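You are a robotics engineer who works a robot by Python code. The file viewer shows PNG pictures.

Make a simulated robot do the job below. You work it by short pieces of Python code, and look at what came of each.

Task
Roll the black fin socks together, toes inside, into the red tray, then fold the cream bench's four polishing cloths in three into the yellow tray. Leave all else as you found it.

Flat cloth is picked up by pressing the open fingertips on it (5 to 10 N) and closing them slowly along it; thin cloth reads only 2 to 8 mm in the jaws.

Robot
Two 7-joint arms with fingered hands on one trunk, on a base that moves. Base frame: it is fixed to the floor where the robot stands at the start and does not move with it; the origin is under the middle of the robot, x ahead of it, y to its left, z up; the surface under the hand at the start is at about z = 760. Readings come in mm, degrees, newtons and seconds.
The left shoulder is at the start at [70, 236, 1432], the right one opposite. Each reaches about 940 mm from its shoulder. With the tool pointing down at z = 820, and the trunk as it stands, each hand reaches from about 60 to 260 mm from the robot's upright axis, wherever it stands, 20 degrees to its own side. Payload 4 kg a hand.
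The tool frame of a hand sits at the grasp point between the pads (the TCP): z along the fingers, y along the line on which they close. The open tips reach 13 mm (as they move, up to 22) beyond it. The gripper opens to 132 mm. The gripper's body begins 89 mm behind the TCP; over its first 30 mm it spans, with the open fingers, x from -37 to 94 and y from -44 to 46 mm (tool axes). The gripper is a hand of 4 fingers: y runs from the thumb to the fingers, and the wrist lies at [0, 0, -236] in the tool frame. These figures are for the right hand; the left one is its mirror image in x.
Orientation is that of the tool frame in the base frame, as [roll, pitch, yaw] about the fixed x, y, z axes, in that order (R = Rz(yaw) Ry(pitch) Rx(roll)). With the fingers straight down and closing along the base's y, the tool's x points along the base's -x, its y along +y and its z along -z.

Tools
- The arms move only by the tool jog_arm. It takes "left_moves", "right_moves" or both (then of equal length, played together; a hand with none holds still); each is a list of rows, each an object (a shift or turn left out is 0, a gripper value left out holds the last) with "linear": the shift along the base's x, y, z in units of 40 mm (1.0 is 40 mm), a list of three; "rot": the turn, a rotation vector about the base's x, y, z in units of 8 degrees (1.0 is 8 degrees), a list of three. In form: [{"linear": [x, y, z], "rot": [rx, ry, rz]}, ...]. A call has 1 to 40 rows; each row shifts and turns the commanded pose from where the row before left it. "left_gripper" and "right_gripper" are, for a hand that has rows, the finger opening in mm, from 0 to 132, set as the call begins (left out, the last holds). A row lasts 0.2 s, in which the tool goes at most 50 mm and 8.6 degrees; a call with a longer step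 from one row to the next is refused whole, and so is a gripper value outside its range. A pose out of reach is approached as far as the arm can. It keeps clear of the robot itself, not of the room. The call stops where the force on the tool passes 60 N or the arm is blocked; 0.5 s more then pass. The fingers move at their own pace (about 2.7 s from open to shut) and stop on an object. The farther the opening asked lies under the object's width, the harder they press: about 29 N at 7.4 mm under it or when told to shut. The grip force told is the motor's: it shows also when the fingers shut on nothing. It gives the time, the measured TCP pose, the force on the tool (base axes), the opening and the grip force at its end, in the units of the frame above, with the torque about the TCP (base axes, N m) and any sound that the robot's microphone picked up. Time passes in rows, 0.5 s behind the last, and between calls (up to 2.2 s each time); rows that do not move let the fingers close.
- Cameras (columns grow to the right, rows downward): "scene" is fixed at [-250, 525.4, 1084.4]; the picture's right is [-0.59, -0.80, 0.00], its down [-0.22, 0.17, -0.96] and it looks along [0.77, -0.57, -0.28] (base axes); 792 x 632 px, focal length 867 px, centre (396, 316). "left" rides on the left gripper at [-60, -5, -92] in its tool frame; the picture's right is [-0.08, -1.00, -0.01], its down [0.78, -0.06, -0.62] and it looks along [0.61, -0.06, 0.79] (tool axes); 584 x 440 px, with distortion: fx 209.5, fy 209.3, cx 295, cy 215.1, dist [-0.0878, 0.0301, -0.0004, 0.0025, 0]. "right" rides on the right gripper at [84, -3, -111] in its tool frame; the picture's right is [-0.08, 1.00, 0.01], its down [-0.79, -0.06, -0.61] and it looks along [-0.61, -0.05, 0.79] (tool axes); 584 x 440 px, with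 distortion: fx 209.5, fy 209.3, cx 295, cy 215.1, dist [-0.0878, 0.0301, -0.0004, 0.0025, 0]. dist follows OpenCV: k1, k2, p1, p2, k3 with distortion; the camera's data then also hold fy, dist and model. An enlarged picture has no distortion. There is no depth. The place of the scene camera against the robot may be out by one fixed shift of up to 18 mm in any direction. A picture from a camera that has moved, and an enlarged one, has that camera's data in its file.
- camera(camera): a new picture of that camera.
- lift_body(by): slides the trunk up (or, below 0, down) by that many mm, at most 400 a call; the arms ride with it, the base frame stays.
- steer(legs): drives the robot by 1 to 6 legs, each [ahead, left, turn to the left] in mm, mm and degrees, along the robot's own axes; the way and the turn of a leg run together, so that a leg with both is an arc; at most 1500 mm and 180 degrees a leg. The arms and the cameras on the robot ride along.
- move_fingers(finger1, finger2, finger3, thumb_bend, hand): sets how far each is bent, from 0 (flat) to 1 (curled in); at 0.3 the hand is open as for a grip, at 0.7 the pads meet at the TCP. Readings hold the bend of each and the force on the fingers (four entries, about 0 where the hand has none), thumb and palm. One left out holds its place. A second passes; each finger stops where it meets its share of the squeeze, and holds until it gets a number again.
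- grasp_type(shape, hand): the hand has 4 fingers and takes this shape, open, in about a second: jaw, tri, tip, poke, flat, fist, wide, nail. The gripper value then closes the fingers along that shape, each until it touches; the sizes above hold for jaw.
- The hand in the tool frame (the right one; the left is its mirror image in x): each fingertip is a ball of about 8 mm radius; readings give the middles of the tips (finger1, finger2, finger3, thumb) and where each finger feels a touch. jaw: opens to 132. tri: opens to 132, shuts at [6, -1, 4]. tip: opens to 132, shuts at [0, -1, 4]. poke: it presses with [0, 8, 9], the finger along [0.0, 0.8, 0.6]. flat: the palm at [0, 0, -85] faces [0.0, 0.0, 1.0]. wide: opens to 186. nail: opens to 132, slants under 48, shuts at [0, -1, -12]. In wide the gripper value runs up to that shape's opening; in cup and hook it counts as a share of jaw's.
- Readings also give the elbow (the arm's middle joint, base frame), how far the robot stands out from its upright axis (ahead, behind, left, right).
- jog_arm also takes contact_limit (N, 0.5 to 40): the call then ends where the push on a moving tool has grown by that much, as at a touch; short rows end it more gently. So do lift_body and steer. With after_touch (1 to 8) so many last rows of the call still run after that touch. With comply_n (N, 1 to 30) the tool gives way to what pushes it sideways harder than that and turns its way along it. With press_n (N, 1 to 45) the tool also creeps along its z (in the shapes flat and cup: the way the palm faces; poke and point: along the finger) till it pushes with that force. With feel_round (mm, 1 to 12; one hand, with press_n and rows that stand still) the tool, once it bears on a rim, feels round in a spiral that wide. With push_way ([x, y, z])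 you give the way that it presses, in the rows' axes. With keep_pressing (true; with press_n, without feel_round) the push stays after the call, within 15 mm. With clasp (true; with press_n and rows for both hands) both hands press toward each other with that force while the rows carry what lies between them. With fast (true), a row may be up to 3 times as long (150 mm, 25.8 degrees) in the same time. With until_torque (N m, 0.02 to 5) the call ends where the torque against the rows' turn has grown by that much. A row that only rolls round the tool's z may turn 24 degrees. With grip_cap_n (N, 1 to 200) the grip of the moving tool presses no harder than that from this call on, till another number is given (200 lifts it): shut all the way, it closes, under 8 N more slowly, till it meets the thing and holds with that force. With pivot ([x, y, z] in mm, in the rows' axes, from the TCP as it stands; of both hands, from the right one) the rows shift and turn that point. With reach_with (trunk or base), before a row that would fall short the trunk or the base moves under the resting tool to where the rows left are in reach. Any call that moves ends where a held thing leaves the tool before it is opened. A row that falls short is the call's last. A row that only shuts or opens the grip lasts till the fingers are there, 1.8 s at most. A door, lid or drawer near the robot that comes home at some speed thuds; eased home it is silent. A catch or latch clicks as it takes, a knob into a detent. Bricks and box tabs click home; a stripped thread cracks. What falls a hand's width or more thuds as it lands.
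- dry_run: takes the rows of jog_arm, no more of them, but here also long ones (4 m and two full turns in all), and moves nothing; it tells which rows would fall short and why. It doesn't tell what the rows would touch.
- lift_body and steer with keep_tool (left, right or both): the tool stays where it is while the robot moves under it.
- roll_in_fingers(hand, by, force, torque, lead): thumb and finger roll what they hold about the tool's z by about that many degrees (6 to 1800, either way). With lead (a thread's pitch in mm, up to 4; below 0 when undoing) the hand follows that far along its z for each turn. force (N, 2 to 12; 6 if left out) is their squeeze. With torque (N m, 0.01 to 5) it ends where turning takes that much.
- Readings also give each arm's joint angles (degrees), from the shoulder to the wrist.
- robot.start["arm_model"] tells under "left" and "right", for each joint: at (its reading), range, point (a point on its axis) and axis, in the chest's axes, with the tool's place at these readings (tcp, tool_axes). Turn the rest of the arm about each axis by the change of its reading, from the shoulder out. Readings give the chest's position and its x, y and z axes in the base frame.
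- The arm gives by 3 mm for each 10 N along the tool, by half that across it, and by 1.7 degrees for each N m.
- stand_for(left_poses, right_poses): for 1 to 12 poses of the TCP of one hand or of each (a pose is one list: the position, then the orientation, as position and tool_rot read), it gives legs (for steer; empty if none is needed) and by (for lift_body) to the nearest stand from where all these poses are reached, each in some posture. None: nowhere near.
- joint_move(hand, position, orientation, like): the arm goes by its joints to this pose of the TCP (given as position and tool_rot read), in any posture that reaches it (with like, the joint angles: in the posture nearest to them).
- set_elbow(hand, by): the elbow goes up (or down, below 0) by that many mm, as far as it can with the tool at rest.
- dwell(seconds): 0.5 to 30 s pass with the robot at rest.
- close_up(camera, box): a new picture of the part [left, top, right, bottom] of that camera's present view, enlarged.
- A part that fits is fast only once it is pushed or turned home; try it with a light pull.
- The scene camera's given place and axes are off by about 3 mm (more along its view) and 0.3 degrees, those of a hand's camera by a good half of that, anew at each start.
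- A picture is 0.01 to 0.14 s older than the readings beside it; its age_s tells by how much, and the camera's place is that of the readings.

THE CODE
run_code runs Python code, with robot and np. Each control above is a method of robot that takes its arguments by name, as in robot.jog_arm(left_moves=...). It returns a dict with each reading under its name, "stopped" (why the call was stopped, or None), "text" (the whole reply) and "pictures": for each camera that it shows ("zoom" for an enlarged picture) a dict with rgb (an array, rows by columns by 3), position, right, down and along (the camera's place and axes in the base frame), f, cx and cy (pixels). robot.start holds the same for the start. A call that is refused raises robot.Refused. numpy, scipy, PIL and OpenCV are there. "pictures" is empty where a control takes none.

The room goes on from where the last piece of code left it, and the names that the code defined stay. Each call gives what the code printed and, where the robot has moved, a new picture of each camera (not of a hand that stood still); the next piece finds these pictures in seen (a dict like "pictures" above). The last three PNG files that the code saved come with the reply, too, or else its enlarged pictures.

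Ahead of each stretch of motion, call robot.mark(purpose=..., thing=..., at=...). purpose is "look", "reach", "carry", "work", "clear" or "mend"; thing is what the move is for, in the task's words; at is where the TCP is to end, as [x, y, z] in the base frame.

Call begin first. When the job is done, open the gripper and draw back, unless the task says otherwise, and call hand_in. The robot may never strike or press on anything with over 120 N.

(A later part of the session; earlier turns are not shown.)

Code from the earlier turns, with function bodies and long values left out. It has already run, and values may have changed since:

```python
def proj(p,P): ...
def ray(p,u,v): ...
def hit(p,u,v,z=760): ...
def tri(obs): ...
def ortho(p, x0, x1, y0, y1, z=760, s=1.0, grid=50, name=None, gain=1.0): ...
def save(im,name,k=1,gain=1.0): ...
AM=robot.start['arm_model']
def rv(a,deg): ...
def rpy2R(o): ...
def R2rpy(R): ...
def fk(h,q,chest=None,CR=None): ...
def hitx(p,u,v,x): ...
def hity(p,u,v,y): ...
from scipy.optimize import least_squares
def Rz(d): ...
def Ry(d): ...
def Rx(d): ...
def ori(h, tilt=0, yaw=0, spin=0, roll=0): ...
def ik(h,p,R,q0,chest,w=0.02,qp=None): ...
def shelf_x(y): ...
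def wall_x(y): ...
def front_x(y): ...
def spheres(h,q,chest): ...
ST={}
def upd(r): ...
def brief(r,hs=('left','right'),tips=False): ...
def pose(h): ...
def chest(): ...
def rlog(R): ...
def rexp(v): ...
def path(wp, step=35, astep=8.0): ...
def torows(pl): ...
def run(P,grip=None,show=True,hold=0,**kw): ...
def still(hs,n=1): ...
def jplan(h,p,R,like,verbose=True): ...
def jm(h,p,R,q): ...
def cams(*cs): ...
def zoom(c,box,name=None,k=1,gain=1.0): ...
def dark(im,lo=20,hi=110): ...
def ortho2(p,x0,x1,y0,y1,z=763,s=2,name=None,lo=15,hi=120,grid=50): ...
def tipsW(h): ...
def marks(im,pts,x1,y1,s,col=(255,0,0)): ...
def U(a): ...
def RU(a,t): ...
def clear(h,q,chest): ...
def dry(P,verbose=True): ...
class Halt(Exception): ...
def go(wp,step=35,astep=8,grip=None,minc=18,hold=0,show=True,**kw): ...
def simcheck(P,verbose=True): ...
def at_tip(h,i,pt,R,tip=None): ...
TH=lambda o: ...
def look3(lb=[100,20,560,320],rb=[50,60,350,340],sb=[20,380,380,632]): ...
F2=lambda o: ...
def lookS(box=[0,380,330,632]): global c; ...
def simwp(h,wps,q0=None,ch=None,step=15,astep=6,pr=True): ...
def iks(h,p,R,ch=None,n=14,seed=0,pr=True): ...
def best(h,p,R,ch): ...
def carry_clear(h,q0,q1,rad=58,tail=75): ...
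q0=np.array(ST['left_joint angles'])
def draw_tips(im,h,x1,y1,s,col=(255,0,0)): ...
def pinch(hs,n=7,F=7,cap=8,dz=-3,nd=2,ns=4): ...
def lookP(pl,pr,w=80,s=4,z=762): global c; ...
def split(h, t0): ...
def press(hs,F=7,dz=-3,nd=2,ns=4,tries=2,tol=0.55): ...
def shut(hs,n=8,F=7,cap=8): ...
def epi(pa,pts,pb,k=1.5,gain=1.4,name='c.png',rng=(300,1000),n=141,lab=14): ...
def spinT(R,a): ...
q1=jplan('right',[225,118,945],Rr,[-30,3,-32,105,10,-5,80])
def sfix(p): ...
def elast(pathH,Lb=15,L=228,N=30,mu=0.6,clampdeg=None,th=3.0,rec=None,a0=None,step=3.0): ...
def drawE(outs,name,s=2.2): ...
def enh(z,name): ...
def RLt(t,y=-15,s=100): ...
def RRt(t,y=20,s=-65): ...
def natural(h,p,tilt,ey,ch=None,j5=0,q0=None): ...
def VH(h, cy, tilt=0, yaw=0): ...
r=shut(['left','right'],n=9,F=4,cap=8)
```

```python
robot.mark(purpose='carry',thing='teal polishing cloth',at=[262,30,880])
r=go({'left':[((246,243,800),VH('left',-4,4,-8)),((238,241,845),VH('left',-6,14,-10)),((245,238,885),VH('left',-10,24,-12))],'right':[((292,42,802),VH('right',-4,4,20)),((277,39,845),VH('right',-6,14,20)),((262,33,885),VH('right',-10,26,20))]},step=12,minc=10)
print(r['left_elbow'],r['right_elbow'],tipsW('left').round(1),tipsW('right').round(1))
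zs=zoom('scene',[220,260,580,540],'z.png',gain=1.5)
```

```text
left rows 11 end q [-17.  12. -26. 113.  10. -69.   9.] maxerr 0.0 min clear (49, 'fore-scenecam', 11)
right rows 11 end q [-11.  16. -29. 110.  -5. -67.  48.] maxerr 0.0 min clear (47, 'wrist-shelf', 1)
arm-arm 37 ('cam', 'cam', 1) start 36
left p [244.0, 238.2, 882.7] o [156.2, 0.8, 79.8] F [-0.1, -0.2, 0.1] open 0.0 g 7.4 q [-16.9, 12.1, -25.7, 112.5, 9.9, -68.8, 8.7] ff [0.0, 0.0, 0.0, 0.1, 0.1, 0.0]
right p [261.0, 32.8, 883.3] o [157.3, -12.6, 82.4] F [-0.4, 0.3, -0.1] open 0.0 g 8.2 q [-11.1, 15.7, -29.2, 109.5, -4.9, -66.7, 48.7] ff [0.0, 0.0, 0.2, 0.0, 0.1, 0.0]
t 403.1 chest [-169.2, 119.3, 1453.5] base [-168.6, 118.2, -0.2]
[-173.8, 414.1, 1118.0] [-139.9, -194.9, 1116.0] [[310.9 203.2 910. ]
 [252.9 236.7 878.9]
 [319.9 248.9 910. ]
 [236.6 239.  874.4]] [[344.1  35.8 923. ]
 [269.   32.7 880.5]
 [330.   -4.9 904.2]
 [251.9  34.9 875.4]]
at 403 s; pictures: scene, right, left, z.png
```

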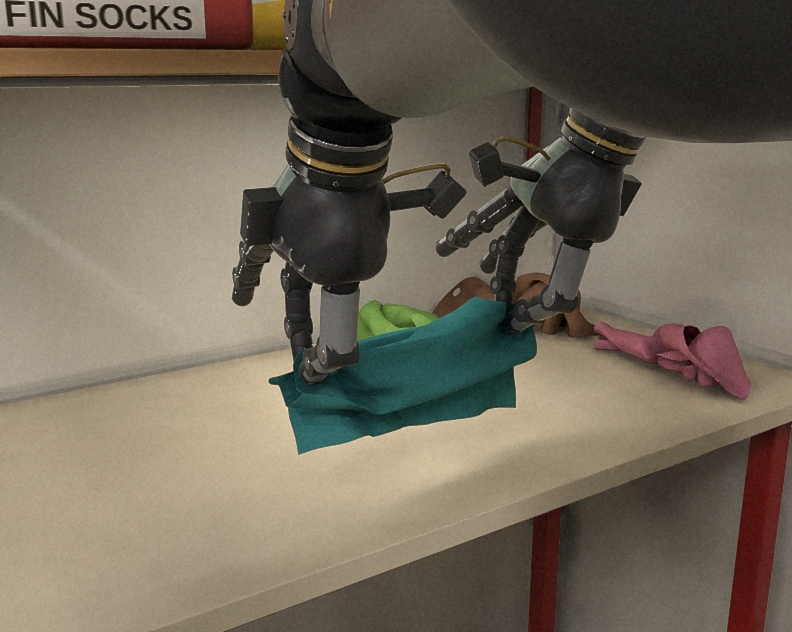

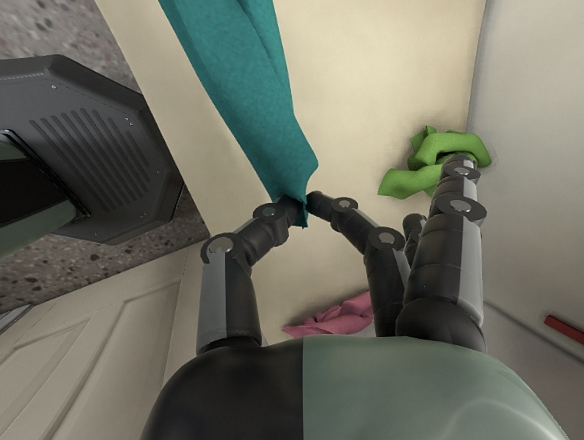

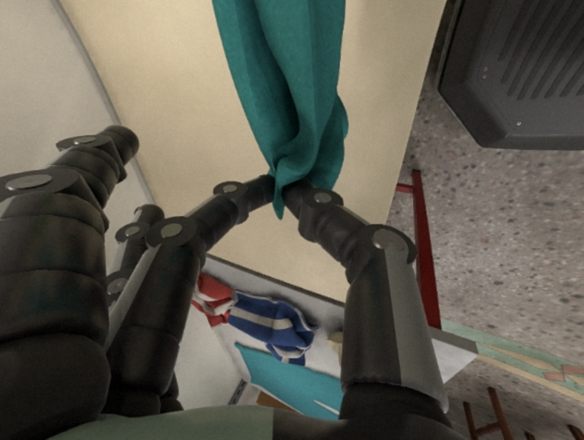

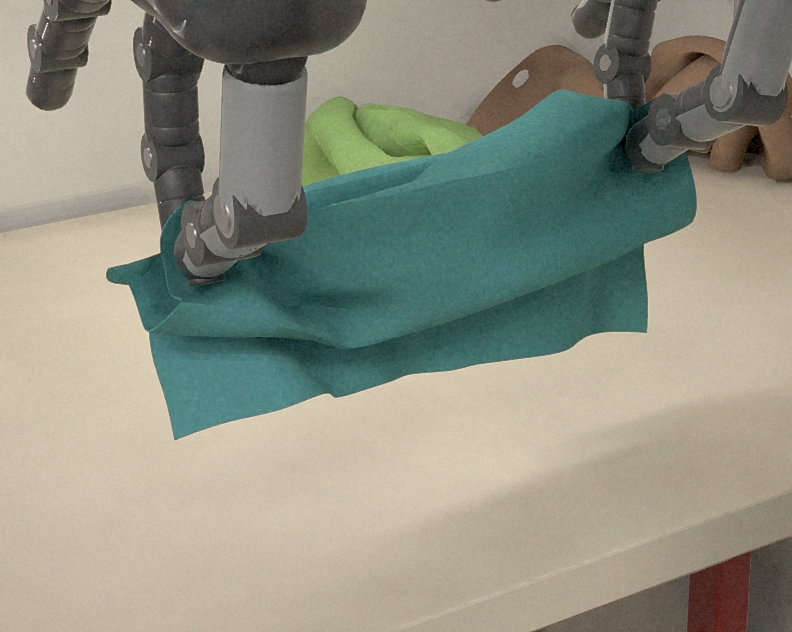

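```python
p,R=pose('right'); X,e=tri([(sfix(zs),738,95),(seen['right'],218,243)]); print('thumb knuckle (tool)',R.T@(X-p),e)
X,e=tri([(sfix(zs),662,120),(seen['right'],268,211)]); print('thumb distal joint',R.T@(X-p),e)
W=[((275,20,1040),48),((295,5,1150),60),((335,-15,1225),66),((400,-95,1225),60),((410,-126,1180),52),((450,-126,1150),45),((482,-126,1118),34)]
for p,t in W:
    q,y,e,el=natural('right',np.array(p,float),t,-185); pl=np.array(p,float)+[10,206,0]; ql,yl,el_,ell=natural('left',pl,t,420)
    print(p,t,'R yaw',round(y),q.round(),round(e),el.round(),'| L yaw',round(yl),ql.round(),round(el_),ell.round())
```

```text
thumb knuckle (tool) [ 10.  -47.3 -44.2] [3.6105975757888165, 3.610597575788786]
thumb distal joint [ 12.  -24.2 -17.8] [0.44644634269445826, 0.4464463426945947]
(275, 20, 1040) 48 R yaw 20 [-24.  13. -20. 133.   0. -58.   0.] 0 [-213. -185. 1131.] | L yaw -19 [-23.  12. -19. 132.   0. -58.  -0.] 0 [-207.  420. 1128.]
(295, 5, 1150) 60 R yaw 18 [-23.  13. -17. 143.  -1. -57.  -7.] 4 [-205. -185. 1128.] | L yaw -20 [-19.  13. -20. 142.   0. -59.  -0.] 0 [-186.  420. 1122.]
(335, -15, 1225) 66 R yaw 14 [-11.  13. -14. 143.  -4. -62. -20.] 17 [-138. -185. 1114.] | L yaw -21 [ -6.  13. -23. 142.  -0. -66.   0.] 0 [-106.  420. 1111.]
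(400, -95, 1225) 60 R yaw 1 [  0.  12.  -8. 137.   0. -76.  -0.] 0 [ -68. -185. 1113.] | L yaw -21 [ 20.  14. -39. 126.  -0. -76.   0.] 0 [  37.  420. 1140.]
(410, -126, 1180) 52 R yaw -4 [  2.  12.  -6. 131.  -0. -81.  -0.] 0 [ -58. -185. 1114.] | L yaw -14 [ 32.  15. -53. 116.   0. -83.  -0.] 0 [  97.  420. 1174.]
(450, -126, 1150) 45 R yaw -7 [ 10.  12.  -9. 120.  -0. -85.  -0.] 0 [  -9. -185. 1124.] | L yaw -3 [ 38.  10. -55. 103.   0. -88.  26.] 2 [ 126.  388. 1191.]
(482, -126, 1118) 34 R yaw -17 [ 21.  13. -14. 105.  -0. -94.  -0.] 0 [  52. -185. 1148.] | L yaw 2 [ 37.   1. -45.  89.  -3. -90.  67.] 5 [ 127.  336. 1190.]
at 403 s; pictures: none, as the robot has not moved
```

```python
robot.mark(purpose='carry',thing='teal polishing cloth',at=[480,-126,1118])
r=go({'left':[((270,230,970),VH('left',-10,37,-17)),((283,226,1040),VH('left',-10,48,-19)),((296,219,1100),VH('left',-10,56,-20))],'right':[((265,25,970),VH('right',-10,38,20)),((273,20,1040),VH('right',-10,48,19)),((286,13,1100),VH('right',-10,56,18))]},step=26,minc=5)
print(r['left_elbow'],r['right_elbow'])
```

```text
left rows 10 end q [-23.  12. -18. 137.  -3. -56.  16.] maxerr 0.0 min clear (32, 'fore-scenecam', 9)
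right rows 10 end q [-18.  28. -31. 139.  18. -56.  36.] maxerr 0.0 min clear (8, 'fore-rwall', 10)
left p [295.3, 219.5, 1100.0] o [124.1, 8.6, 76.0] F [0.4, -0.4, 0.1] open 0.0 g 8.0 q [-23.6, 11.9, -17.8, 137.8, -1.2, -55.4, 14.8] ff [0.0, 0.0, 0.0, 0.0, 0.0, 0.0]
right p [286.9, 13.2, 1100.5] o [127.1, -22.8, 91.6] F [-0.7, 0.3, 0.4] open 0.0 g 8.5 q [-15.9, 30.3, -34.5, 138.9, 21.0, -55.6, 36.2] ff [0.0, 0.0, 0.0, 0.0, 0.0, 0.1]
t 406.9 chest [-169.2, 119.4, 1453.6] base [-168.6, 118.1, -0.2]
[-209.9, 417.1, 1127.9] [-161.1, -275.8, 1150.0]
at 407 s; pictures: scene, right, left
```

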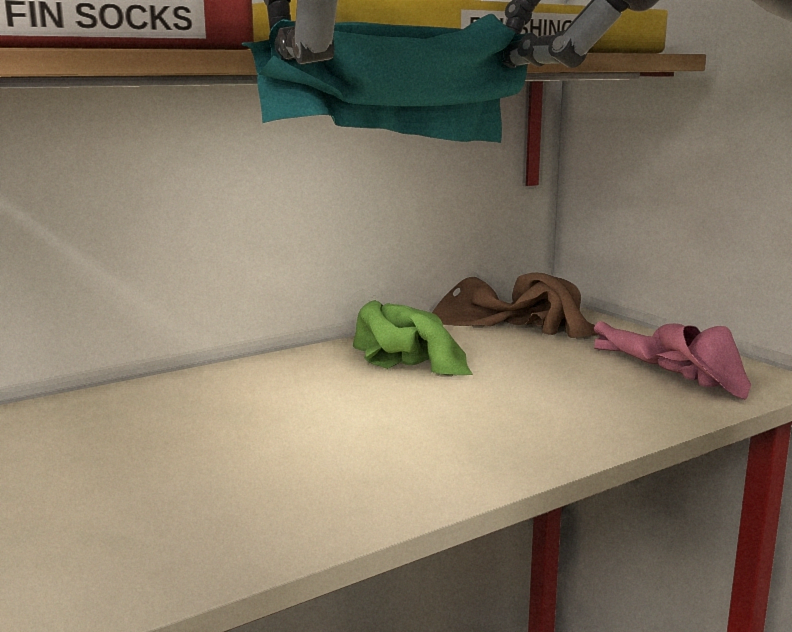

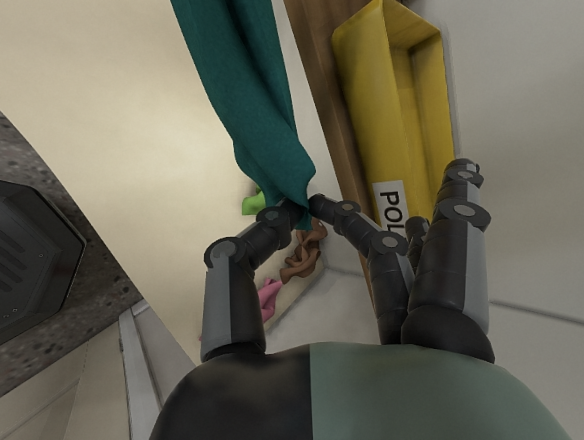

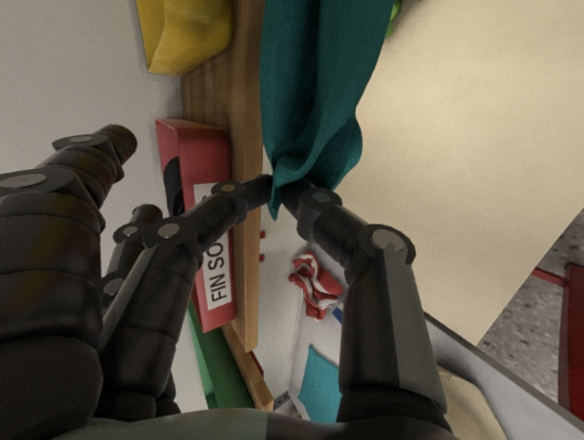

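```python
def trace(h,wps,q0=None,ch=None,step=15,astep=5):
    ch=chest() if ch is None else ch
    q=np.array(ST[h+'_joint angles'] if q0 is None else q0,float); p0,R0,_,_=fk(h,q,ch); out=[]
    for p,R in wps:
        p=np.array(p,float); w=rlog(R@R0.T); n=int(max(1,np.ceil(np.linalg.norm(p-p0)/step),np.ceil(np.degrees(np.linalg.norm(w))/astep))); ey=[];em=0
        for k in range(1,n+1):
            q,e,a=ik(h,p0+(p-p0)*k/n,rexp(w*k/n)@R0,q,ch,w=0.05); em=max(em,e,a); ey.append(fk(h,q,ch)[2][3][1])
        p0,R0=p,R; out.append((q.round(),round(em,1),round(min(ey)),round(max(ey)),round(ey[-1])))
    return out
for y1,c1 in ((18,-10),(24,-10),(12,-10),(18,-20),(18,0),(24,-20)):
    print(y1,c1,trace('right',[((308,3,1160),VH('right',c1,62,y1)),((365,-25,1228),VH('right',c1,67,y1-5))]))
```

```text
18 -10 [(array([-12.,  34., -31., 143.,  14., -57.,  45.]), np.float64(0.0), -297, -280, -297), (array([  1.,  37., -25., 142.,   1., -63.,  59.]), np.float64(0.1), -312, -300, -312)]
24 -10 [(array([ -9.,  44., -26., 142.,  -6., -52.,  75.]), np.float64(0.0), -350, -292, -350), (array([  5.,  48., -22., 141., -20., -55.,  91.]), np.float64(0.0), -366, -352, -366)]
12 -10 [(array([-14.,  20., -36., 143.,  40., -57.,   7.]), np.float64(0.0), -267, -215, -215), (array([ -2.,  13., -32., 141.,  48., -63.,  -7.]), np.float64(0.0), -209, -180, -180)]
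18 -20 [(array([-13.,  33., -29., 143.,  13., -57.,  55.]), np.float64(0.0), -292, -279, -292), (array([ -0.,  35., -24., 142.,   0., -63.,  68.]), np.float64(0.1), -307, -294, -307)]
18 0 [(array([-11.,  35., -32., 143.,  16., -57.,  36.]), np.float64(0.0), -303, -280, -303), (array([  1.,  38., -26., 142.,   2., -63.,  49.]), np.float64(0.0), -318, -305, -318)]
24 -20 [(array([ -9.,  43., -25., 142.,  -7., -52.,  85.]), np.float64(0.0), -345, -291, -345), (array([  5.,  47., -21., 141., -21., -55., 100.]), np.float64(0.0), -362, -348, -362)]
at 407 s; pictures: none, as the robot has not moved
```

```python
WR=[((308,3,1160),VH('right',-10,62,12)),((365,-30,1228),VH('right',-10,66,6)),((405,-95,1228),VH('right',-10,60,0)),((418,-126,1185),VH('right',-8,53,-3)),((455,-126,1152),VH('right',-6,47,-5)),((486,-126,1120),VH('right',-6,40,-7))]
WL=[((318,209,1160),VH('left',-10,62,-21)),((375,176,1228),VH('left',-10,66,-22)),((415,111,1228),VH('left',-10,60,-24)),((428,80,1185),VH('left',-8,54,-24)),((465,80,1152),VH('left',-6,48,-23)),((496,80,1120),VH('left',-6,42,-21))]
for o in trace('right',WR): print(o)
for o in trace('left',WL): print(o)
print(dry(path({'left':WL,'right':WR},26)))
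```

```text
(array([-14.,  20., -36., 143.,  40., -57.,   7.]), np.float64(0.0), -267, -215, -215)
(array([ -1.,  10., -33., 141.,  55., -64., -17.]), np.float64(0.0), -208, -162, -162)
(array([  9.,  15., -26., 135.,  59., -77., -21.]), np.float64(0.0), -193, -164, -193)
(array([  7.,   8., -16., 129.,  53., -80., -29.]), np.float64(0.0), -178, -155, -155)
(array([ 13.,   7., -15., 118.,  51., -81., -30.]), np.float64(0.0), -154, -148, -148)
(array([ 19.,   6., -15., 106.,  50., -84., -29.]), np.float64(0.0), -147, -142, -142)
(array([-17.,  12., -17., 141.,  -7., -58.,  22.]), np.float64(0.0), 417, 417, 417)
(array([ -2.,   5., -18., 136., -14., -66.,  27.]), np.float64(0.0), 376, 412, 376)
(array([ 12.,   3., -29., 125.,  -4., -75.,  27.]), np.float64(0.0), 358, 375, 358)
(array([ 17.,   3., -35., 116.,   0., -76.,  31.]), np.float64(0.0), 357, 361, 357)
(array([ 20.,  -3., -30., 106.,  -2., -76.,  29.]), np.float64(0.0), 324, 347, 324)
(array([ 24.,  -5., -28.,  95.,  -3., -77.,  28.]), np.float64(0.0), 309, 319, 309)
True
at 407 s; pictures: scene
```

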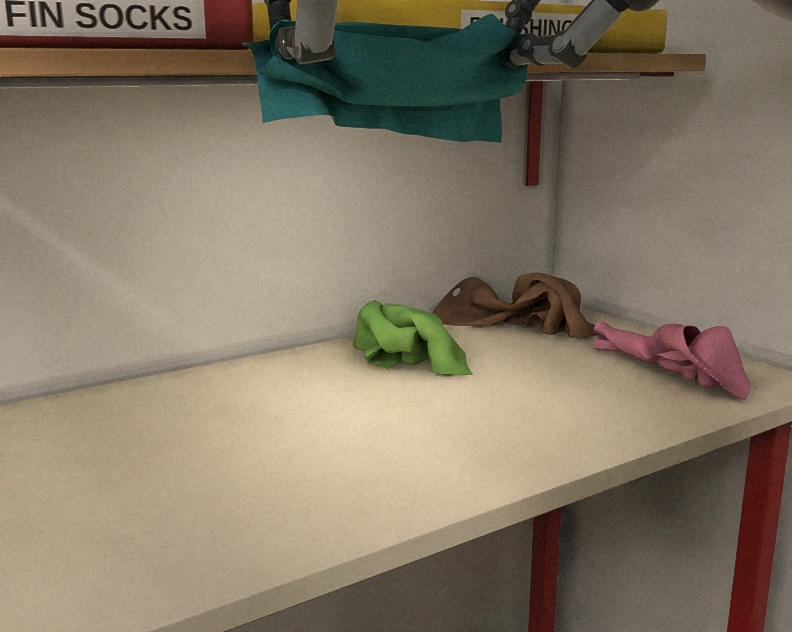

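```python
WR[0]=((310,3,1158),VH('right',-10,62,12)); WR[1]=((365,-30,1228),VH('right',-10,66,7))
r=go({'left':WL[:3],'right':WR[:3]},step=22,minc=5)
print(r['left_elbow'],r['right_elbow'])
c=cams('left','right')
save(np.hstack([ortho(c['left'],340,640,-200,180,z=1100,s=1.6,gain=1.3),ortho(c['right'],340,640,-320,100,z=1100,s=1.6,gain=1.3)]),'o.png')
```

```text
left rows 12 end q [ 12.   3. -29. 125.  -5. -75.  28.] maxerr 0.0 min clear (36, 'fore-scenecam', 1)
right rows 12 end q [  7.  16. -23. 136.  47. -77. -10.] maxerr 0.0 min clear (9, 'fore-rwall', 1)
left p [414.2, 111.6, 1228.2] o [120.9, 11.7, 73.0] F [0.2, -0.3, 0.2] open 0.0 g 8.7 q [12.7, 3.7, -29.1, 125.8, -4.9, -75.5, 28.3] ff [0.1, 0.1, 0.0, 0.0, 0.1, 0.0]
right p [404.1, -95.1, 1227.6] o [120.5, -9.0, 84.9] F [-0.9, -0.3, 0.5] open 0.0 g 8.4 q [7.3, 16.8, -24.5, 136.2, 51.3, -77.7, -12.4] ff [0.0, 0.0, 0.0, 0.0, 0.0, 0.0]
t 410.3 chest [-168.0, 119.4, 1453.3] base [-168.6, 118.2, -0.2]
[2.0, 361.9, 1120.0] [-30.2, -204.0, 1124.0]
at 411 s; pictures: scene, right, left, o.png
```

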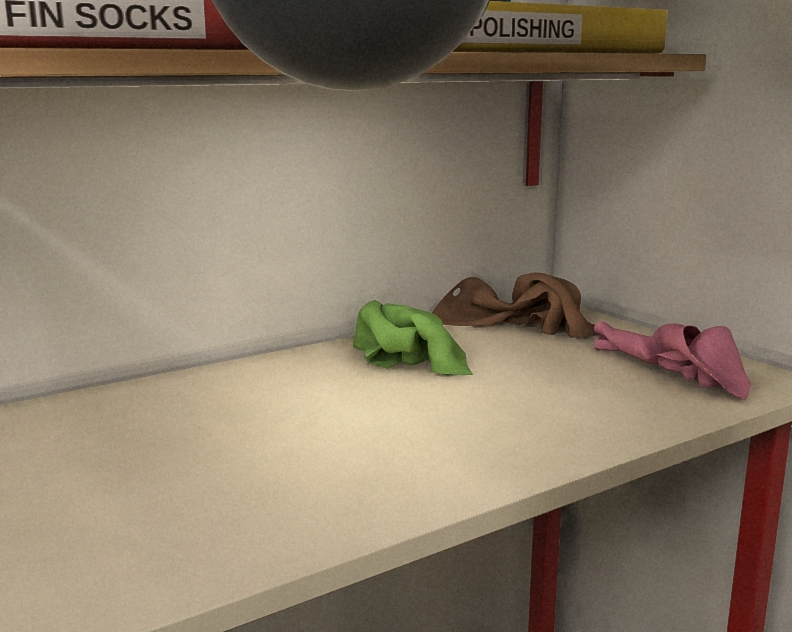

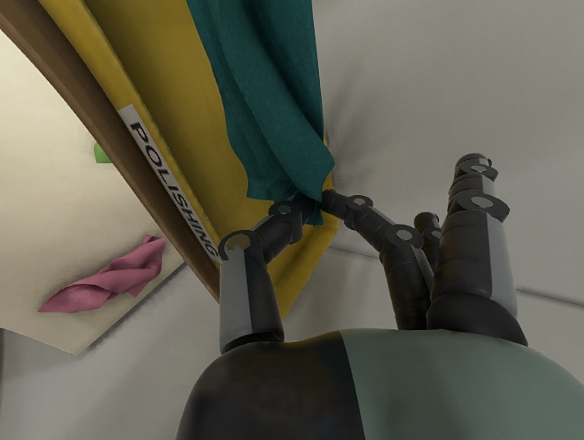

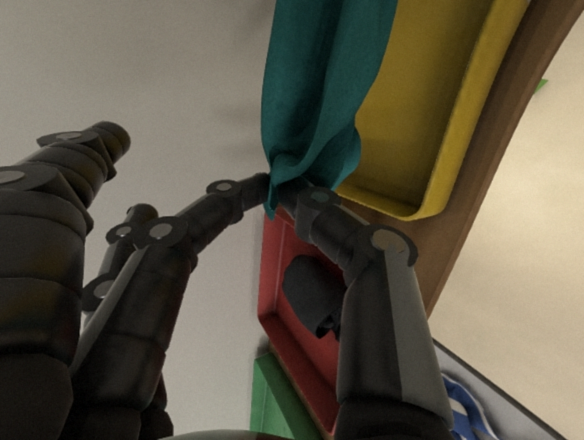

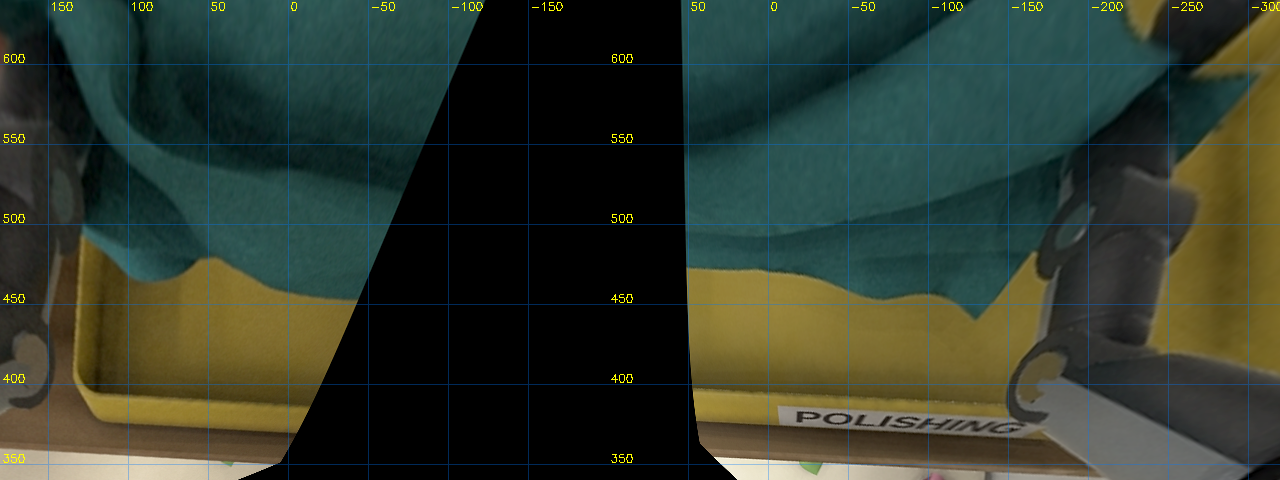

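```python
for z in (1150,1160,1170): print(z,hit(c['right'],247,198,z),hit(c['right'],227,135,z),hit(c['left'],357,127,z),hit(c['left'],397,5,z))
print(c['left']['position'],c['right']['position'])
for z in (1130,1135,1140): print(z,'rim',hit(c['left'],415,218,z),hit(c['left'],497,3,z),hit(c['left'],342,193,z),hit(c['right'],135,104,z))
save(np.hstack([zoom('left',[230,0,530,260],gain=1.6)['rgb'],zoom('right',[100,0,400,260])['rgb']]),'z.png',gain=1.7)
```

```text
1150 [ 407.9 -100.4 1150. ] [ 416.1  -46.  1150. ] [ 432.    65.5 1150. ] [ 416.3   -5.1 1150. ]
1160 [ 400.6  -94.1 1160. ] [ 408.2  -43.6 1160. ] [ 423.6   67.1 1160. ] [ 409.1    1.9 1160. ]
1170 [ 393.4  -87.8 1170. ] [ 400.4  -41.3 1170. ] [ 415.2   68.6 1170. ] [ 401.9    8.8 1170. ]
[ 321.5   86.1 1281.5] [ 307.6  -13.7 1287.9]
1130 rim [ 383.2  123.8 1130. ] [ 373.1    5.2 1130. ] [ 454.   121.7 1130. ] [ 375.2   -7.2 1130. ]
1135 rim [ 381.2  122.5 1135. ] [ 371.4    7.9 1135. ] [ 449.6  120.6 1135. ] [ 373.1   -7.4 1135. ]
1140 rim [ 379.2  121.3 1140. ] [ 369.7   10.6 1140. ] [ 445.3  119.4 1140. ] [ 370.9   -7.6 1140. ]
at 411 s; pictures: z.png
```

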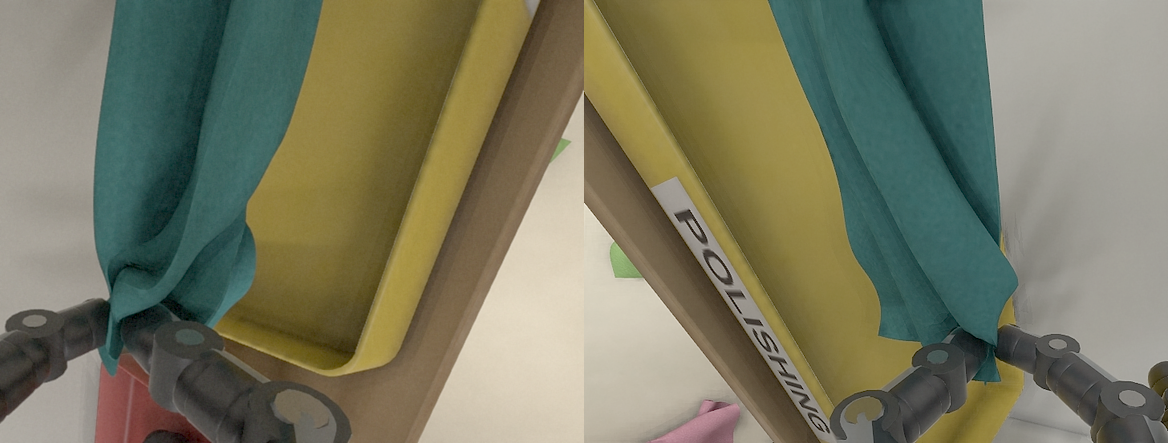

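```python
WR=[((396,-126,1182),VH('right',-8,53,-2)),((411,-126,1159),VH('right',-6,47,-4)),((440,-126,1139),VH('right',-5,42,-6)),((460,-126,1123),VH('right',-5,37,-7))]
WL=[((406,81,1182),VH('left',-8,53,-25)),((421,81,1159),VH('left',-6,47,-25)),((450,81,1139),VH('left',-5,42,-24)),((470,81,1123),VH('left',-5,37,-23))]
TR=trace('right',WR); TL=trace('left',WL)
for o in TR+TL: print(o)
if min(o[2] for o in TR)>-250:
    r=go({'left':WL,'right':WR},step=14,minc=5)
    print(r['left_elbow'],r['right_elbow'])
    c=cams('left','right')
    save(np.hstack([ortho(c['left'],350,520,-40,140,z=1110,s=3,gain=1.5,grid=20),ortho(c['right'],350,520,-180,0,z=1110,s=3,gain=1.5,grid=20)]),'o.png')
```

```text
(array([  2.,   8., -14., 133.,  46., -80., -23.]), np.float64(0.0), -188, -156, -156)
(array([  7.,  15., -19., 127.,  46., -85., -17.]), np.float64(0.0), -197, -182, -197)
(array([ 13.,  14., -19., 119.,  44., -88., -18.]), np.float64(0.0), -195, -189, -189)
(array([ 17.,  12., -18., 111.,  43., -91., -18.]), np.float64(0.0), -184, -178, -178)
(array([ 15.,   4., -36., 120.,  -1., -78.,  33.]), np.float64(0.0), 363, 366, 363)
(array([ 15.,  -2., -31., 114.,  -3., -81.,  30.]), np.float64(0.0), 329, 345, 329)
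(array([ 19.,  -5., -28., 106.,  -4., -83.,  28.]), np.float64(0.0), 308, 321, 308)
(array([ 23.,  -8., -26.,  98.,  -4., -85.,  27.]), np.float64(0.0), 294, 301, 294)
left rows 12 end q [ 23.  -8. -26.  98.  -4. -85.  27.] maxerr 0.0 min clear (23, 'palm-tray', 12)
right rows 12 end q [ 17.  12. -18. 111.  43. -91. -18.] maxerr 0.0 min clear (23, 'palm-tray', 12)
arm-arm 30 ('cam', 'cam', 12) start 52
left p [472.0, 80.6, 1122.8] o [144.6, 10.8, 81.4] F [0.0, -0.7, -0.1] open 0.0 g 8.0 q [22.8, -8.1, -25.2, 98.3, -4.5, -85.3, 26.7] ff [0.0, 0.0, 0.1, 0.1, 0.0, 0.1]
right p [461.4, -125.4, 1123.3] o [142.7, 1.3, 84.8] F [-0.4, 0.0, 0.1] open 0.0 g 8.1 q [17.3, 12.0, -18.4, 111.8, 42.2, -90.8, -17.6] ff [0.0, 0.0, 0.0, 0.1, 0.0, 0.0]
t 414.3 chest [-166.6, 118.3, 1453.3] base [-168.6, 118.2, -0.2]
[57.9, 292.0, 1149.1] [28.9, -179.1, 1136.1]
at 414 s; pictures: scene, right, left, o.png
```

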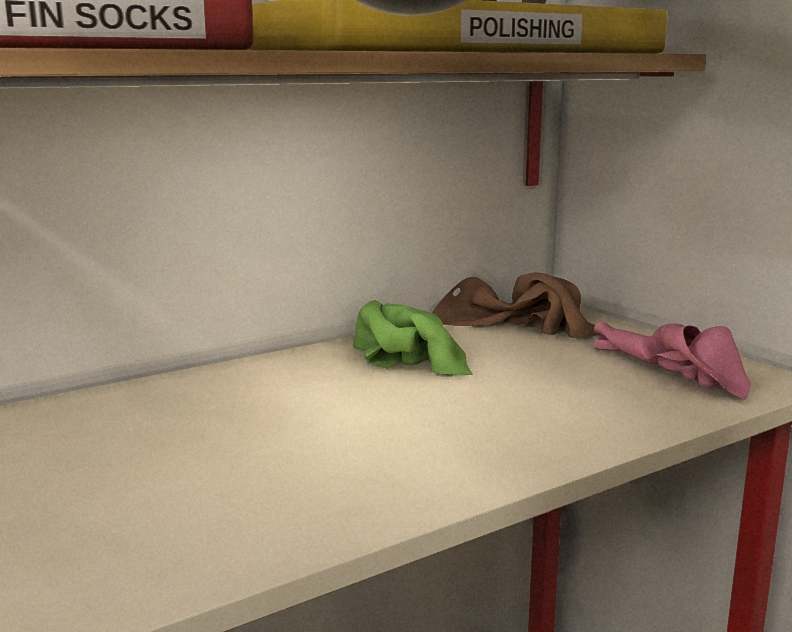

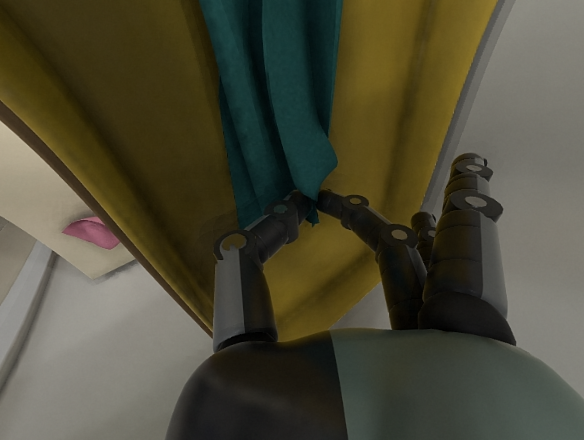

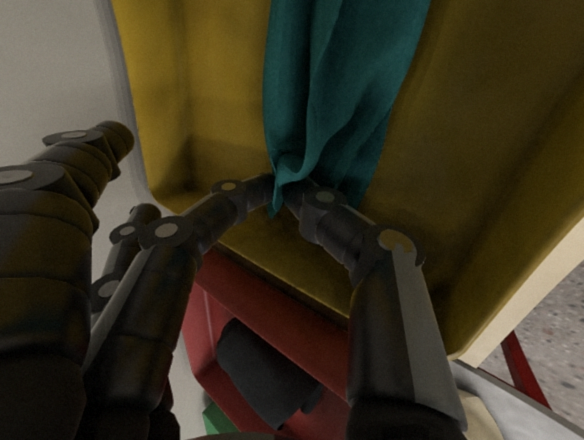

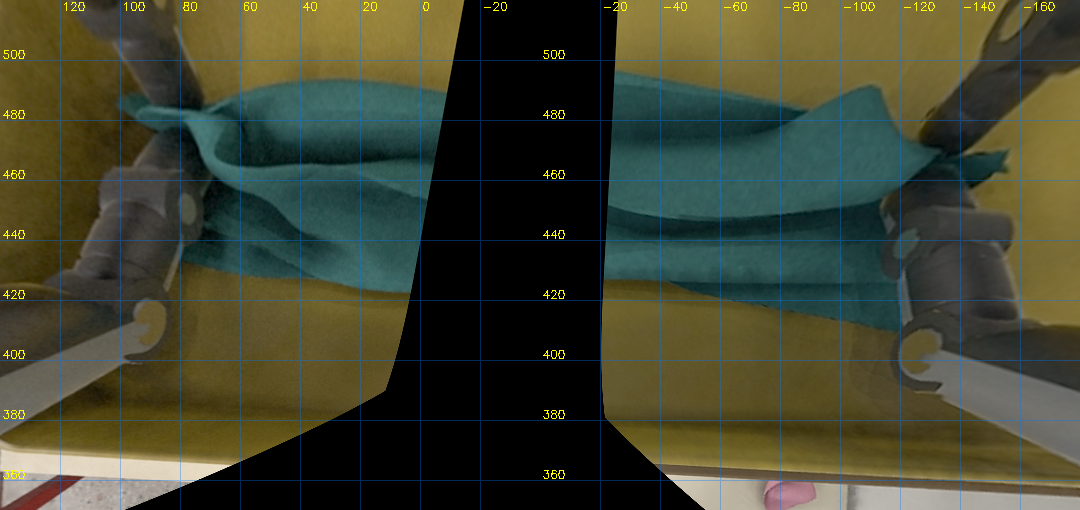

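```python
robot.mark(purpose='clear',thing='teal polishing cloth',at=[400,-110,1215])
r=upd(robot.jog_arm(left_moves=[{'linear':[0,0,0]},{'linear':[0,0,0.06]},{'linear':[0,0,0.08]},{'linear':[0,0,0.1]}],right_moves=[{'linear':[0,0,0]},{'linear':[0,0,0.06]},{'linear':[0,0,0.08]},{'linear':[0,0,0.1]}],left_gripper=32,right_gripper=32,contact_limit=6)); brief(r)
WR=[((456,-130,1160),VH('right',-5,43,-6)),((425,-115,1215),VH('right',-8,52,-3))]
WL=[((466,88,1160),VH('left',-5,43,-23)),((430,110,1215),VH('left',-8,52,-23))]
print(trace('right',WR))
r=go({'left':WL,'right':WR},step=18,minc=5)
c=cams('left','right')
save(np.hstack([ortho(c['left'],360,560,-80,140,z=1112,s=2.6,gain=1.6,grid=20),ortho(c['right'],360,560,-200,20,z=1112,s=2.6,gain=1.6,grid=20)]),'o.png')
save(np.hstack([zoom('left',[200,0,480,230])['rgb'],zoom('right',[120,0,400,230])['rgb']]),'z.png',gain=1.8)
```

```text
left p [471.0, 80.7, 1132.7] o [144.6, 10.9, 81.4] F [-0.4, 0.7, 0.2] open 32.9 g 0.0 q [23.3, -8.5, -25.0, 99.1, -4.5, -86.8, 26.6] ff [0.0, 0.1, 0.1, 0.0, 0.0, 0.0]
right p [460.4, -125.7, 1133.4] o [142.7, 1.3, 84.8] F [0.0, -0.1, 0.3] open 31.7 g 0.2 q [18.4, 13.2, -19.1, 112.7, 42.1, -92.7, -16.5] ff [0.1, 0.0, 0.0, 0.0, 0.0, 0.0]
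t 417.0 chest [-166.4, 118.2, 1453.3] base [-168.6, 118.2, -0.2]
[(array([ 16.,  14., -18., 118.,  43., -90., -17.]), np.float64(0.0), -191, -189, -191), (array([ 14.,  21., -24., 130.,  46., -88.,  -7.]), np.float64(0.0), -231, -196, -231)]
left rows 6 end q [ 16.  -3. -26. 120.  -6. -84.  26.] maxerr 0.0 min clear (43, 'palm-tray', 1)
right rows 6 end q [ 14.  21. -24. 130.  46. -88.  -7.] maxerr 0.0 min clear (39, 'fore-rwall', 6)
arm-arm 37 ('cam', 'cam', 1) start 30
left p [429.9, 109.8, 1215.6] o [128.7, 11.6, 76.6] F [-0.6, 0.4, 0.1] open 32.9 g 0.0 q [16.2, -1.9, -26.6, 120.4, -5.0, -83.5, 26.3] ff [0.0, 0.0, 0.0, 0.0, 0.0, 0.1]
right p [424.5, -115.5, 1215.2] o [128.2, -4.2, 83.8] F [-0.3, 0.2, 0.1] open 31.7 g 0.1 q [14.9, 21.9, -25.1, 130.1, 49.0, -88.6, -9.1] ff [0.0, 0.1, 0.1, 0.0, 0.0, 0.0]
t 418.7 chest [-167.8, 118.1, 1453.4] base [-168.6, 118.2, -0.2]
at 419 s; pictures: scene, right, left, o.png, z.png
```

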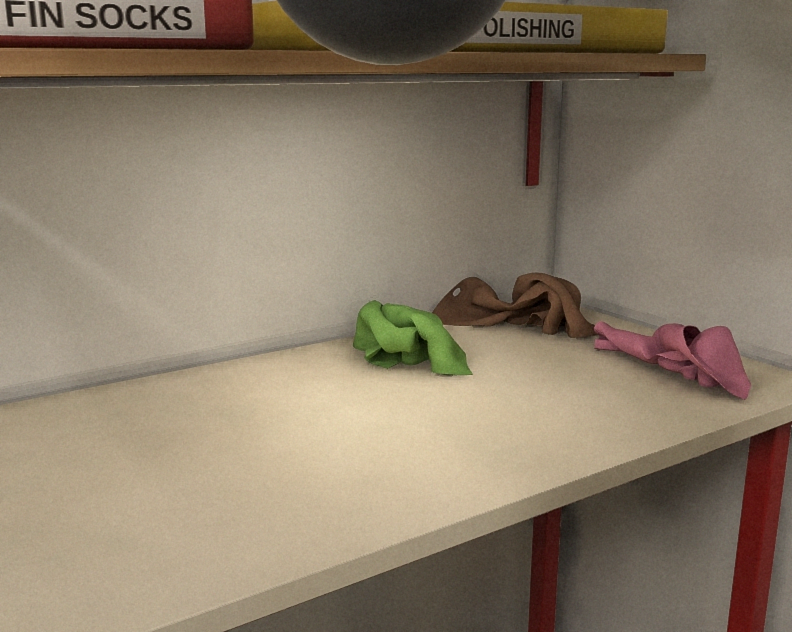

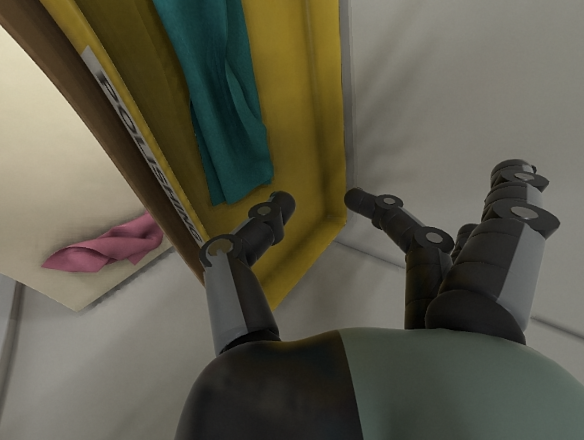

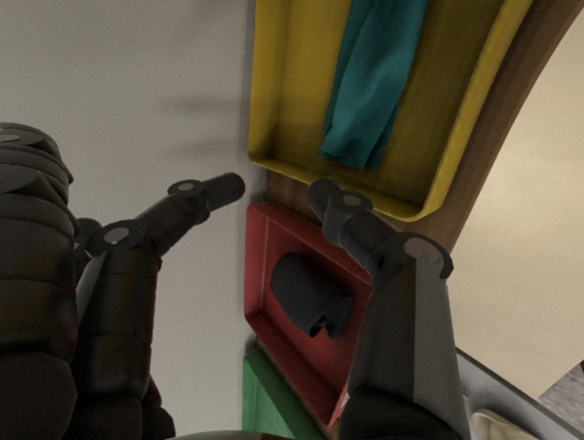

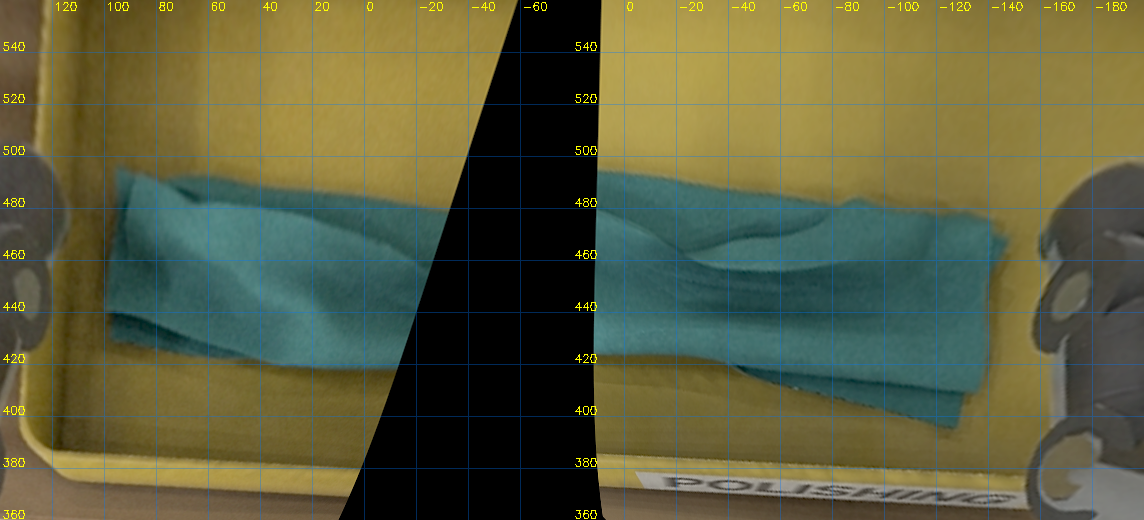

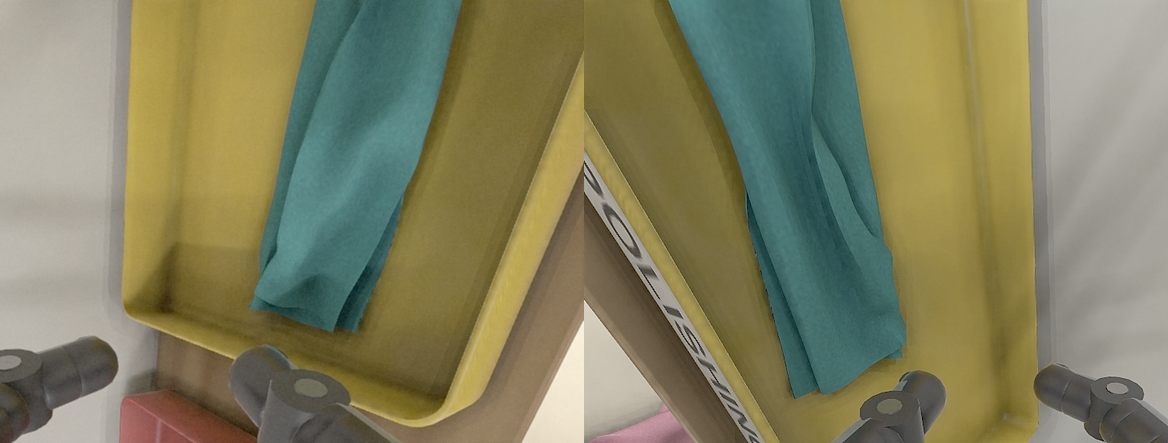

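```python
zg=zoom('scene',[345,280,487,393],'g.png',gain=1.5); zb=zoom('scene',[425,235,605,378],'b.png',gain=1.9); zp=zoom('scene',[585,290,765,433],'p.png',gain=1.5)
```

```text
at 419 s; pictures: g.png, b.png, p.png
```

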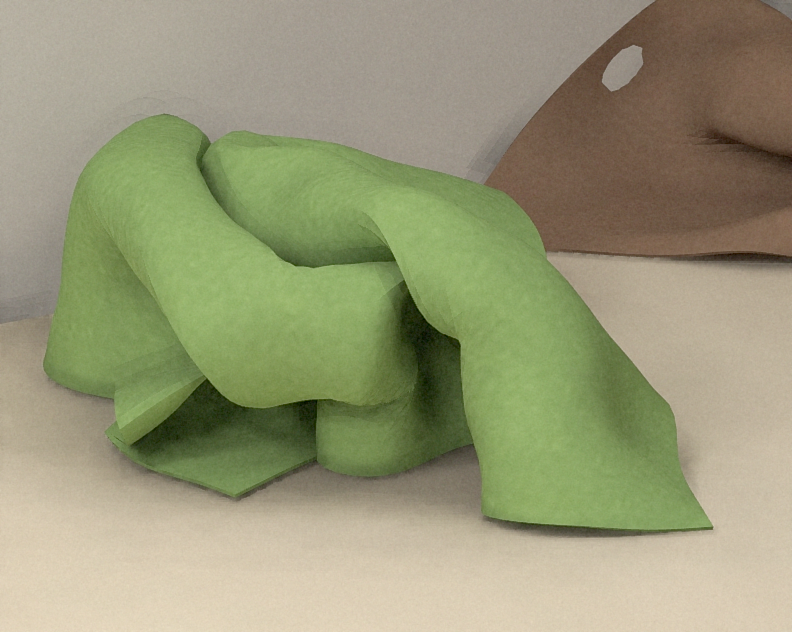

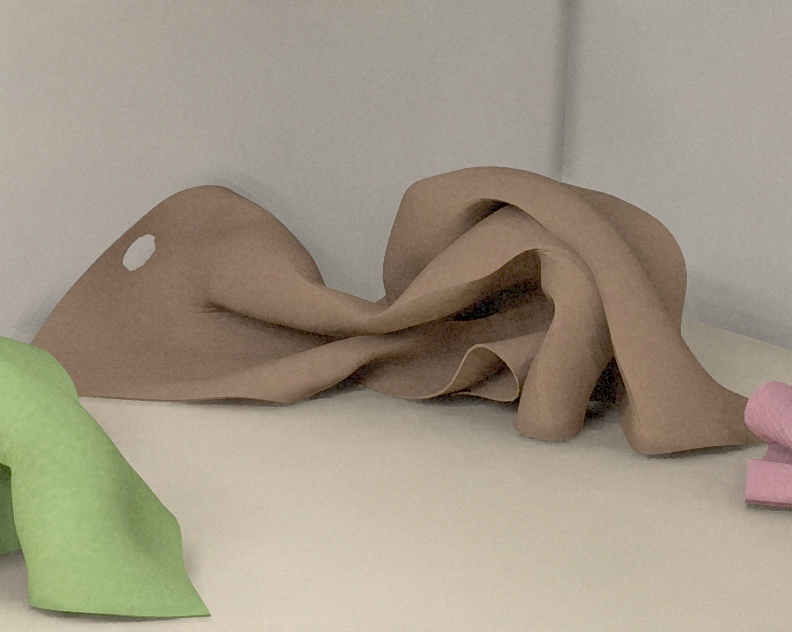

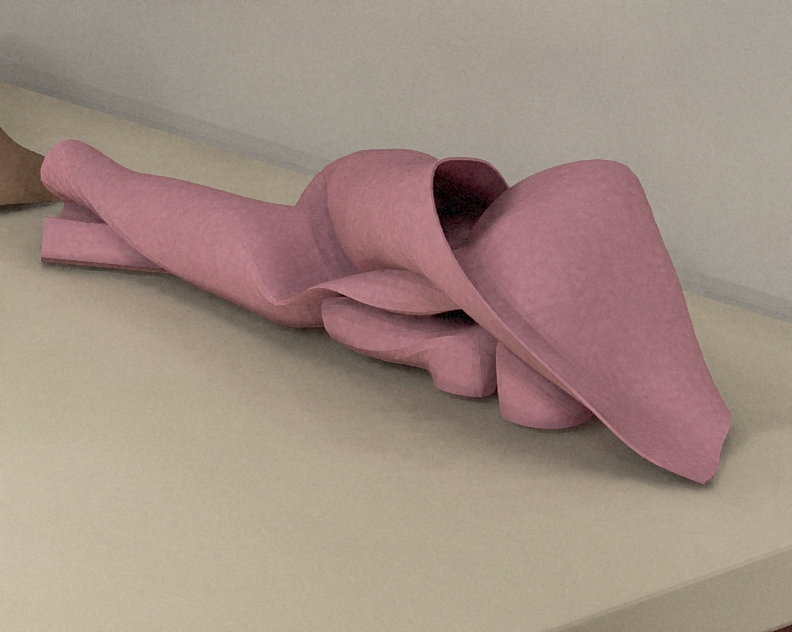

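```python
WR=[((355,-30,1215),VH('right',-10,64,7)),((303,0,1145),VH('right',-10,61,13)),((268,5,1060),VH('right',-10,52,15)),((270,-15,960),VH('right',-10,46,13)),((300,-40,890),VH('right',-10,44,10))]
WL=[((365,185,1215),VH('left',-10,64,-21)),((310,225,1145),VH('left',-10,61,-18)),((275,250,1060),VH('left',-15,54,-15)),((262,280,980),VH('left',-20,52,-14)),((255,300,940),VH('left',-25,50,-14))]
TR=trace('right',WR); TL=trace('left',WL)
for o in TR+TL: print(o)
robot.mark(purpose='reach',thing='green polishing cloth',at=[425,-52,780])
if min(o[2] for o in TR)>-255:
    r=go({'left':WL,'right':WR},step=30,minc=5)
    print(r['left_elbow'],r['right_elbow'])
    c=cams('right'); ortho(c['right'],380,620,-150,60,z=770,s=3.5,gain=1.2,grid=20,name='o.png')
```

```text
(array([  9.,  28., -49., 142.,  69., -67.,  -6.]), np.float64(0.1), -275, -235, -261)
(array([  0.,  38., -55., 142.,  53., -57.,  21.]), np.float64(0.0), -311, -271, -311)
(array([ -3.,  42., -58., 136.,  44., -56.,  35.]), np.float64(0.0), -330, -315, -330)
(array([ -3.,  43., -56., 122.,  29., -51.,  52.]), np.float64(0.0), -338, -334, -337)
(array([ -1.,  40., -54., 108.,  20., -45.,  59.]), np.float64(0.0), -335, -323, -323)
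(array([ -4.,   6., -18., 138., -12., -67.,  25.]), np.float64(0.0), 338, 382, 382)
(array([-21.,  13., -18., 141.,   2., -56.,  13.]), np.float64(0.0), 392, 422, 422)
(array([-29.,  15., -19., 136.,   8., -50.,   2.]), np.float64(0.0), 424, 436, 436)
(array([-32.,  20., -16., 126.,   5., -39.,   3.]), np.float64(0.0), 442, 464, 464)
(array([-32.,  23., -15., 121.,   3., -34.,   3.]), np.float64(0.0), 469, 481, 481)
at 419 s; pictures: none, as the robot has not moved
```

```python
def seg(h,q,p,R,ch,step=25,astep=7):
    p0,R0,_,_=fk(h,q,ch); w=rlog(R@R0.T); n=int(max(1,np.ceil(np.linalg.norm(p-p0)/step),np.ceil(np.degrees(np.linalg.norm(w))/astep))); ey=[];em=0
    for k in range(1,n+1):
        q,e,a=ik(h,p0+(p-p0)*k/n,rexp(w*k/n)@R0,q,ch,w=0.05); em=max(em,e,a); ey.append(fk(h,q,ch)[2][3][1])
    return q,em,ey
def autoyaw(h,pts,ey,y0,q0=None,ch=None,span=(-12,-8,-4,0,4,8,12),pr=True,mk=None):
    # pts: (p,cy,tilt); picks each yaw so that the elbow stays near ey
    ch=chest() if ch is None else ch; q=np.array(ST[h+'_joint angles'] if q0 is None else q0,float); W=[]; mk=mk or VH
    for p,cy,t in pts:
        p=np.array(p,float); best=None
        for d in span:
            R=mk(h,cy,t,y0+d); q1,em,e=seg(h,q,p,R,ch)
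            cst=abs(e[-1]-ey)+0.3*max(abs(v-ey) for v in e)+30*em+0.6*abs(q1[4])+1.0*abs(d)+8*max(0,-6-q1[1])
            if best is None or cst<best[0]: best=(cst,d,R,q1,em,e)
        _,d,R,q,em,e=best; y0+=d; W.append((p,R))
        if pr: print(h,p,'tilt',t,'yaw',y0,q.round(),'err',round(em,1),'elbow y',round(min(e)),round(max(e)),round(e[-1]),clear(h,q,ch))
    autoyaw.q=q; autoyaw.y=y0
    return W
WR=autoyaw('right',[((360,-40,1215),-10,63),((303,-5,1145),-10,61),((268,0,1060),-10,52),((270,-15,960),-10,46),((300,-40,890),-10,44)],-185,-3)
TR=trace('right',WR)
if min(o[2] for o in TR)>-255:
    r=go({'left':WL,'right':WR},step=30,minc=5)
    print(r['left_elbow'],r['right_elbow'])
    c=cams('right'); ortho(c['right'],380,620,-150,60,z=770,s=3.5,gain=1.2,grid=20,name='o.png')
```

```text
right [ 360.  -40. 1215.] tilt 63 yaw 5 [ 13.  28. -51. 141.  80. -69. -16.] err 0.3 elbow y -309 -242 -257 (13, 'fore-rwall')
right [ 303.   -5. 1145.] tilt 61 yaw 1 [ -2.  17. -56. 139.  83. -49. -27.] err 0.1 elbow y -222 -191 -191 (79, 'fore-rwall')
right [ 268.    0. 1060.] tilt 52 yaw -3 [ -7.  16. -57. 131.  83. -48. -23.] err 0.0 elbow y -190 -188 -188 (82, 'fore-rwall')
right [270. -15. 960.] tilt 46 yaw -15 [ -6.  14. -56. 113.  80. -48. -15.] err 0.0 elbow y -188 -177 -177 (93, 'fore-rwall')
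right [300. -40. 890.] tilt 44 yaw -19 [ -4.  16. -51. 100.  63. -50.   2.] err 0.0 elbow y -187 -182 -187 (83, 'fore-rwall')
at 419 s; pictures: none, as the robot has not moved
```

```python
r=go({'left':WL},step=36,minc=5,grip={'left':36})
print(r['left_elbow'])
pR=np.array((308,-8,1160.)); q,y,e,el=natural('right',pR,62,-190); print(q,y,e,el)
RRn=VH('right',-10,62,y); q1=jplan('right',pR,RRn,np.r_[q[:6],30])
q0=np.array(ST['right_joint angles'])
for s in np.linspace(0,1,7):
    qq=q0+(q1-q0)*s; t,TR_,pts,_=fk('right',qq,chest()); print(t.round(),'thumb',(t+TR_@[0,-25,4]).round(),'knuckle',(t+TR_@[0,-57,-42]).round(),'elbow',pts[3].round())
```

```text
left rows 14 end q [-32.  23. -15. 121.   3. -34.   3.] maxerr 0.0 min clear (1, 'fore-scenecam', 14)
left rows 14 end q [-32.  23. -15. 121.   3. -34.   3.] maxerr 0.0 min clear (1, 'fore-scenecam', 14)
Traceback (most recent call last):
  File "code189", line 1, in <module>
    r=go({'left':WL},step=36,minc=5,grip={'left':36})
  File "code32", line 41, in go
    if W<minc: simcheck(P); raise Halt('clearance %s'%W)
                            ^^^^^^^^^^^^^^^^^^^^^^^^^^^^
Halt: clearance 1
at 419 s; pictures: none, as the robot has not moved
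```

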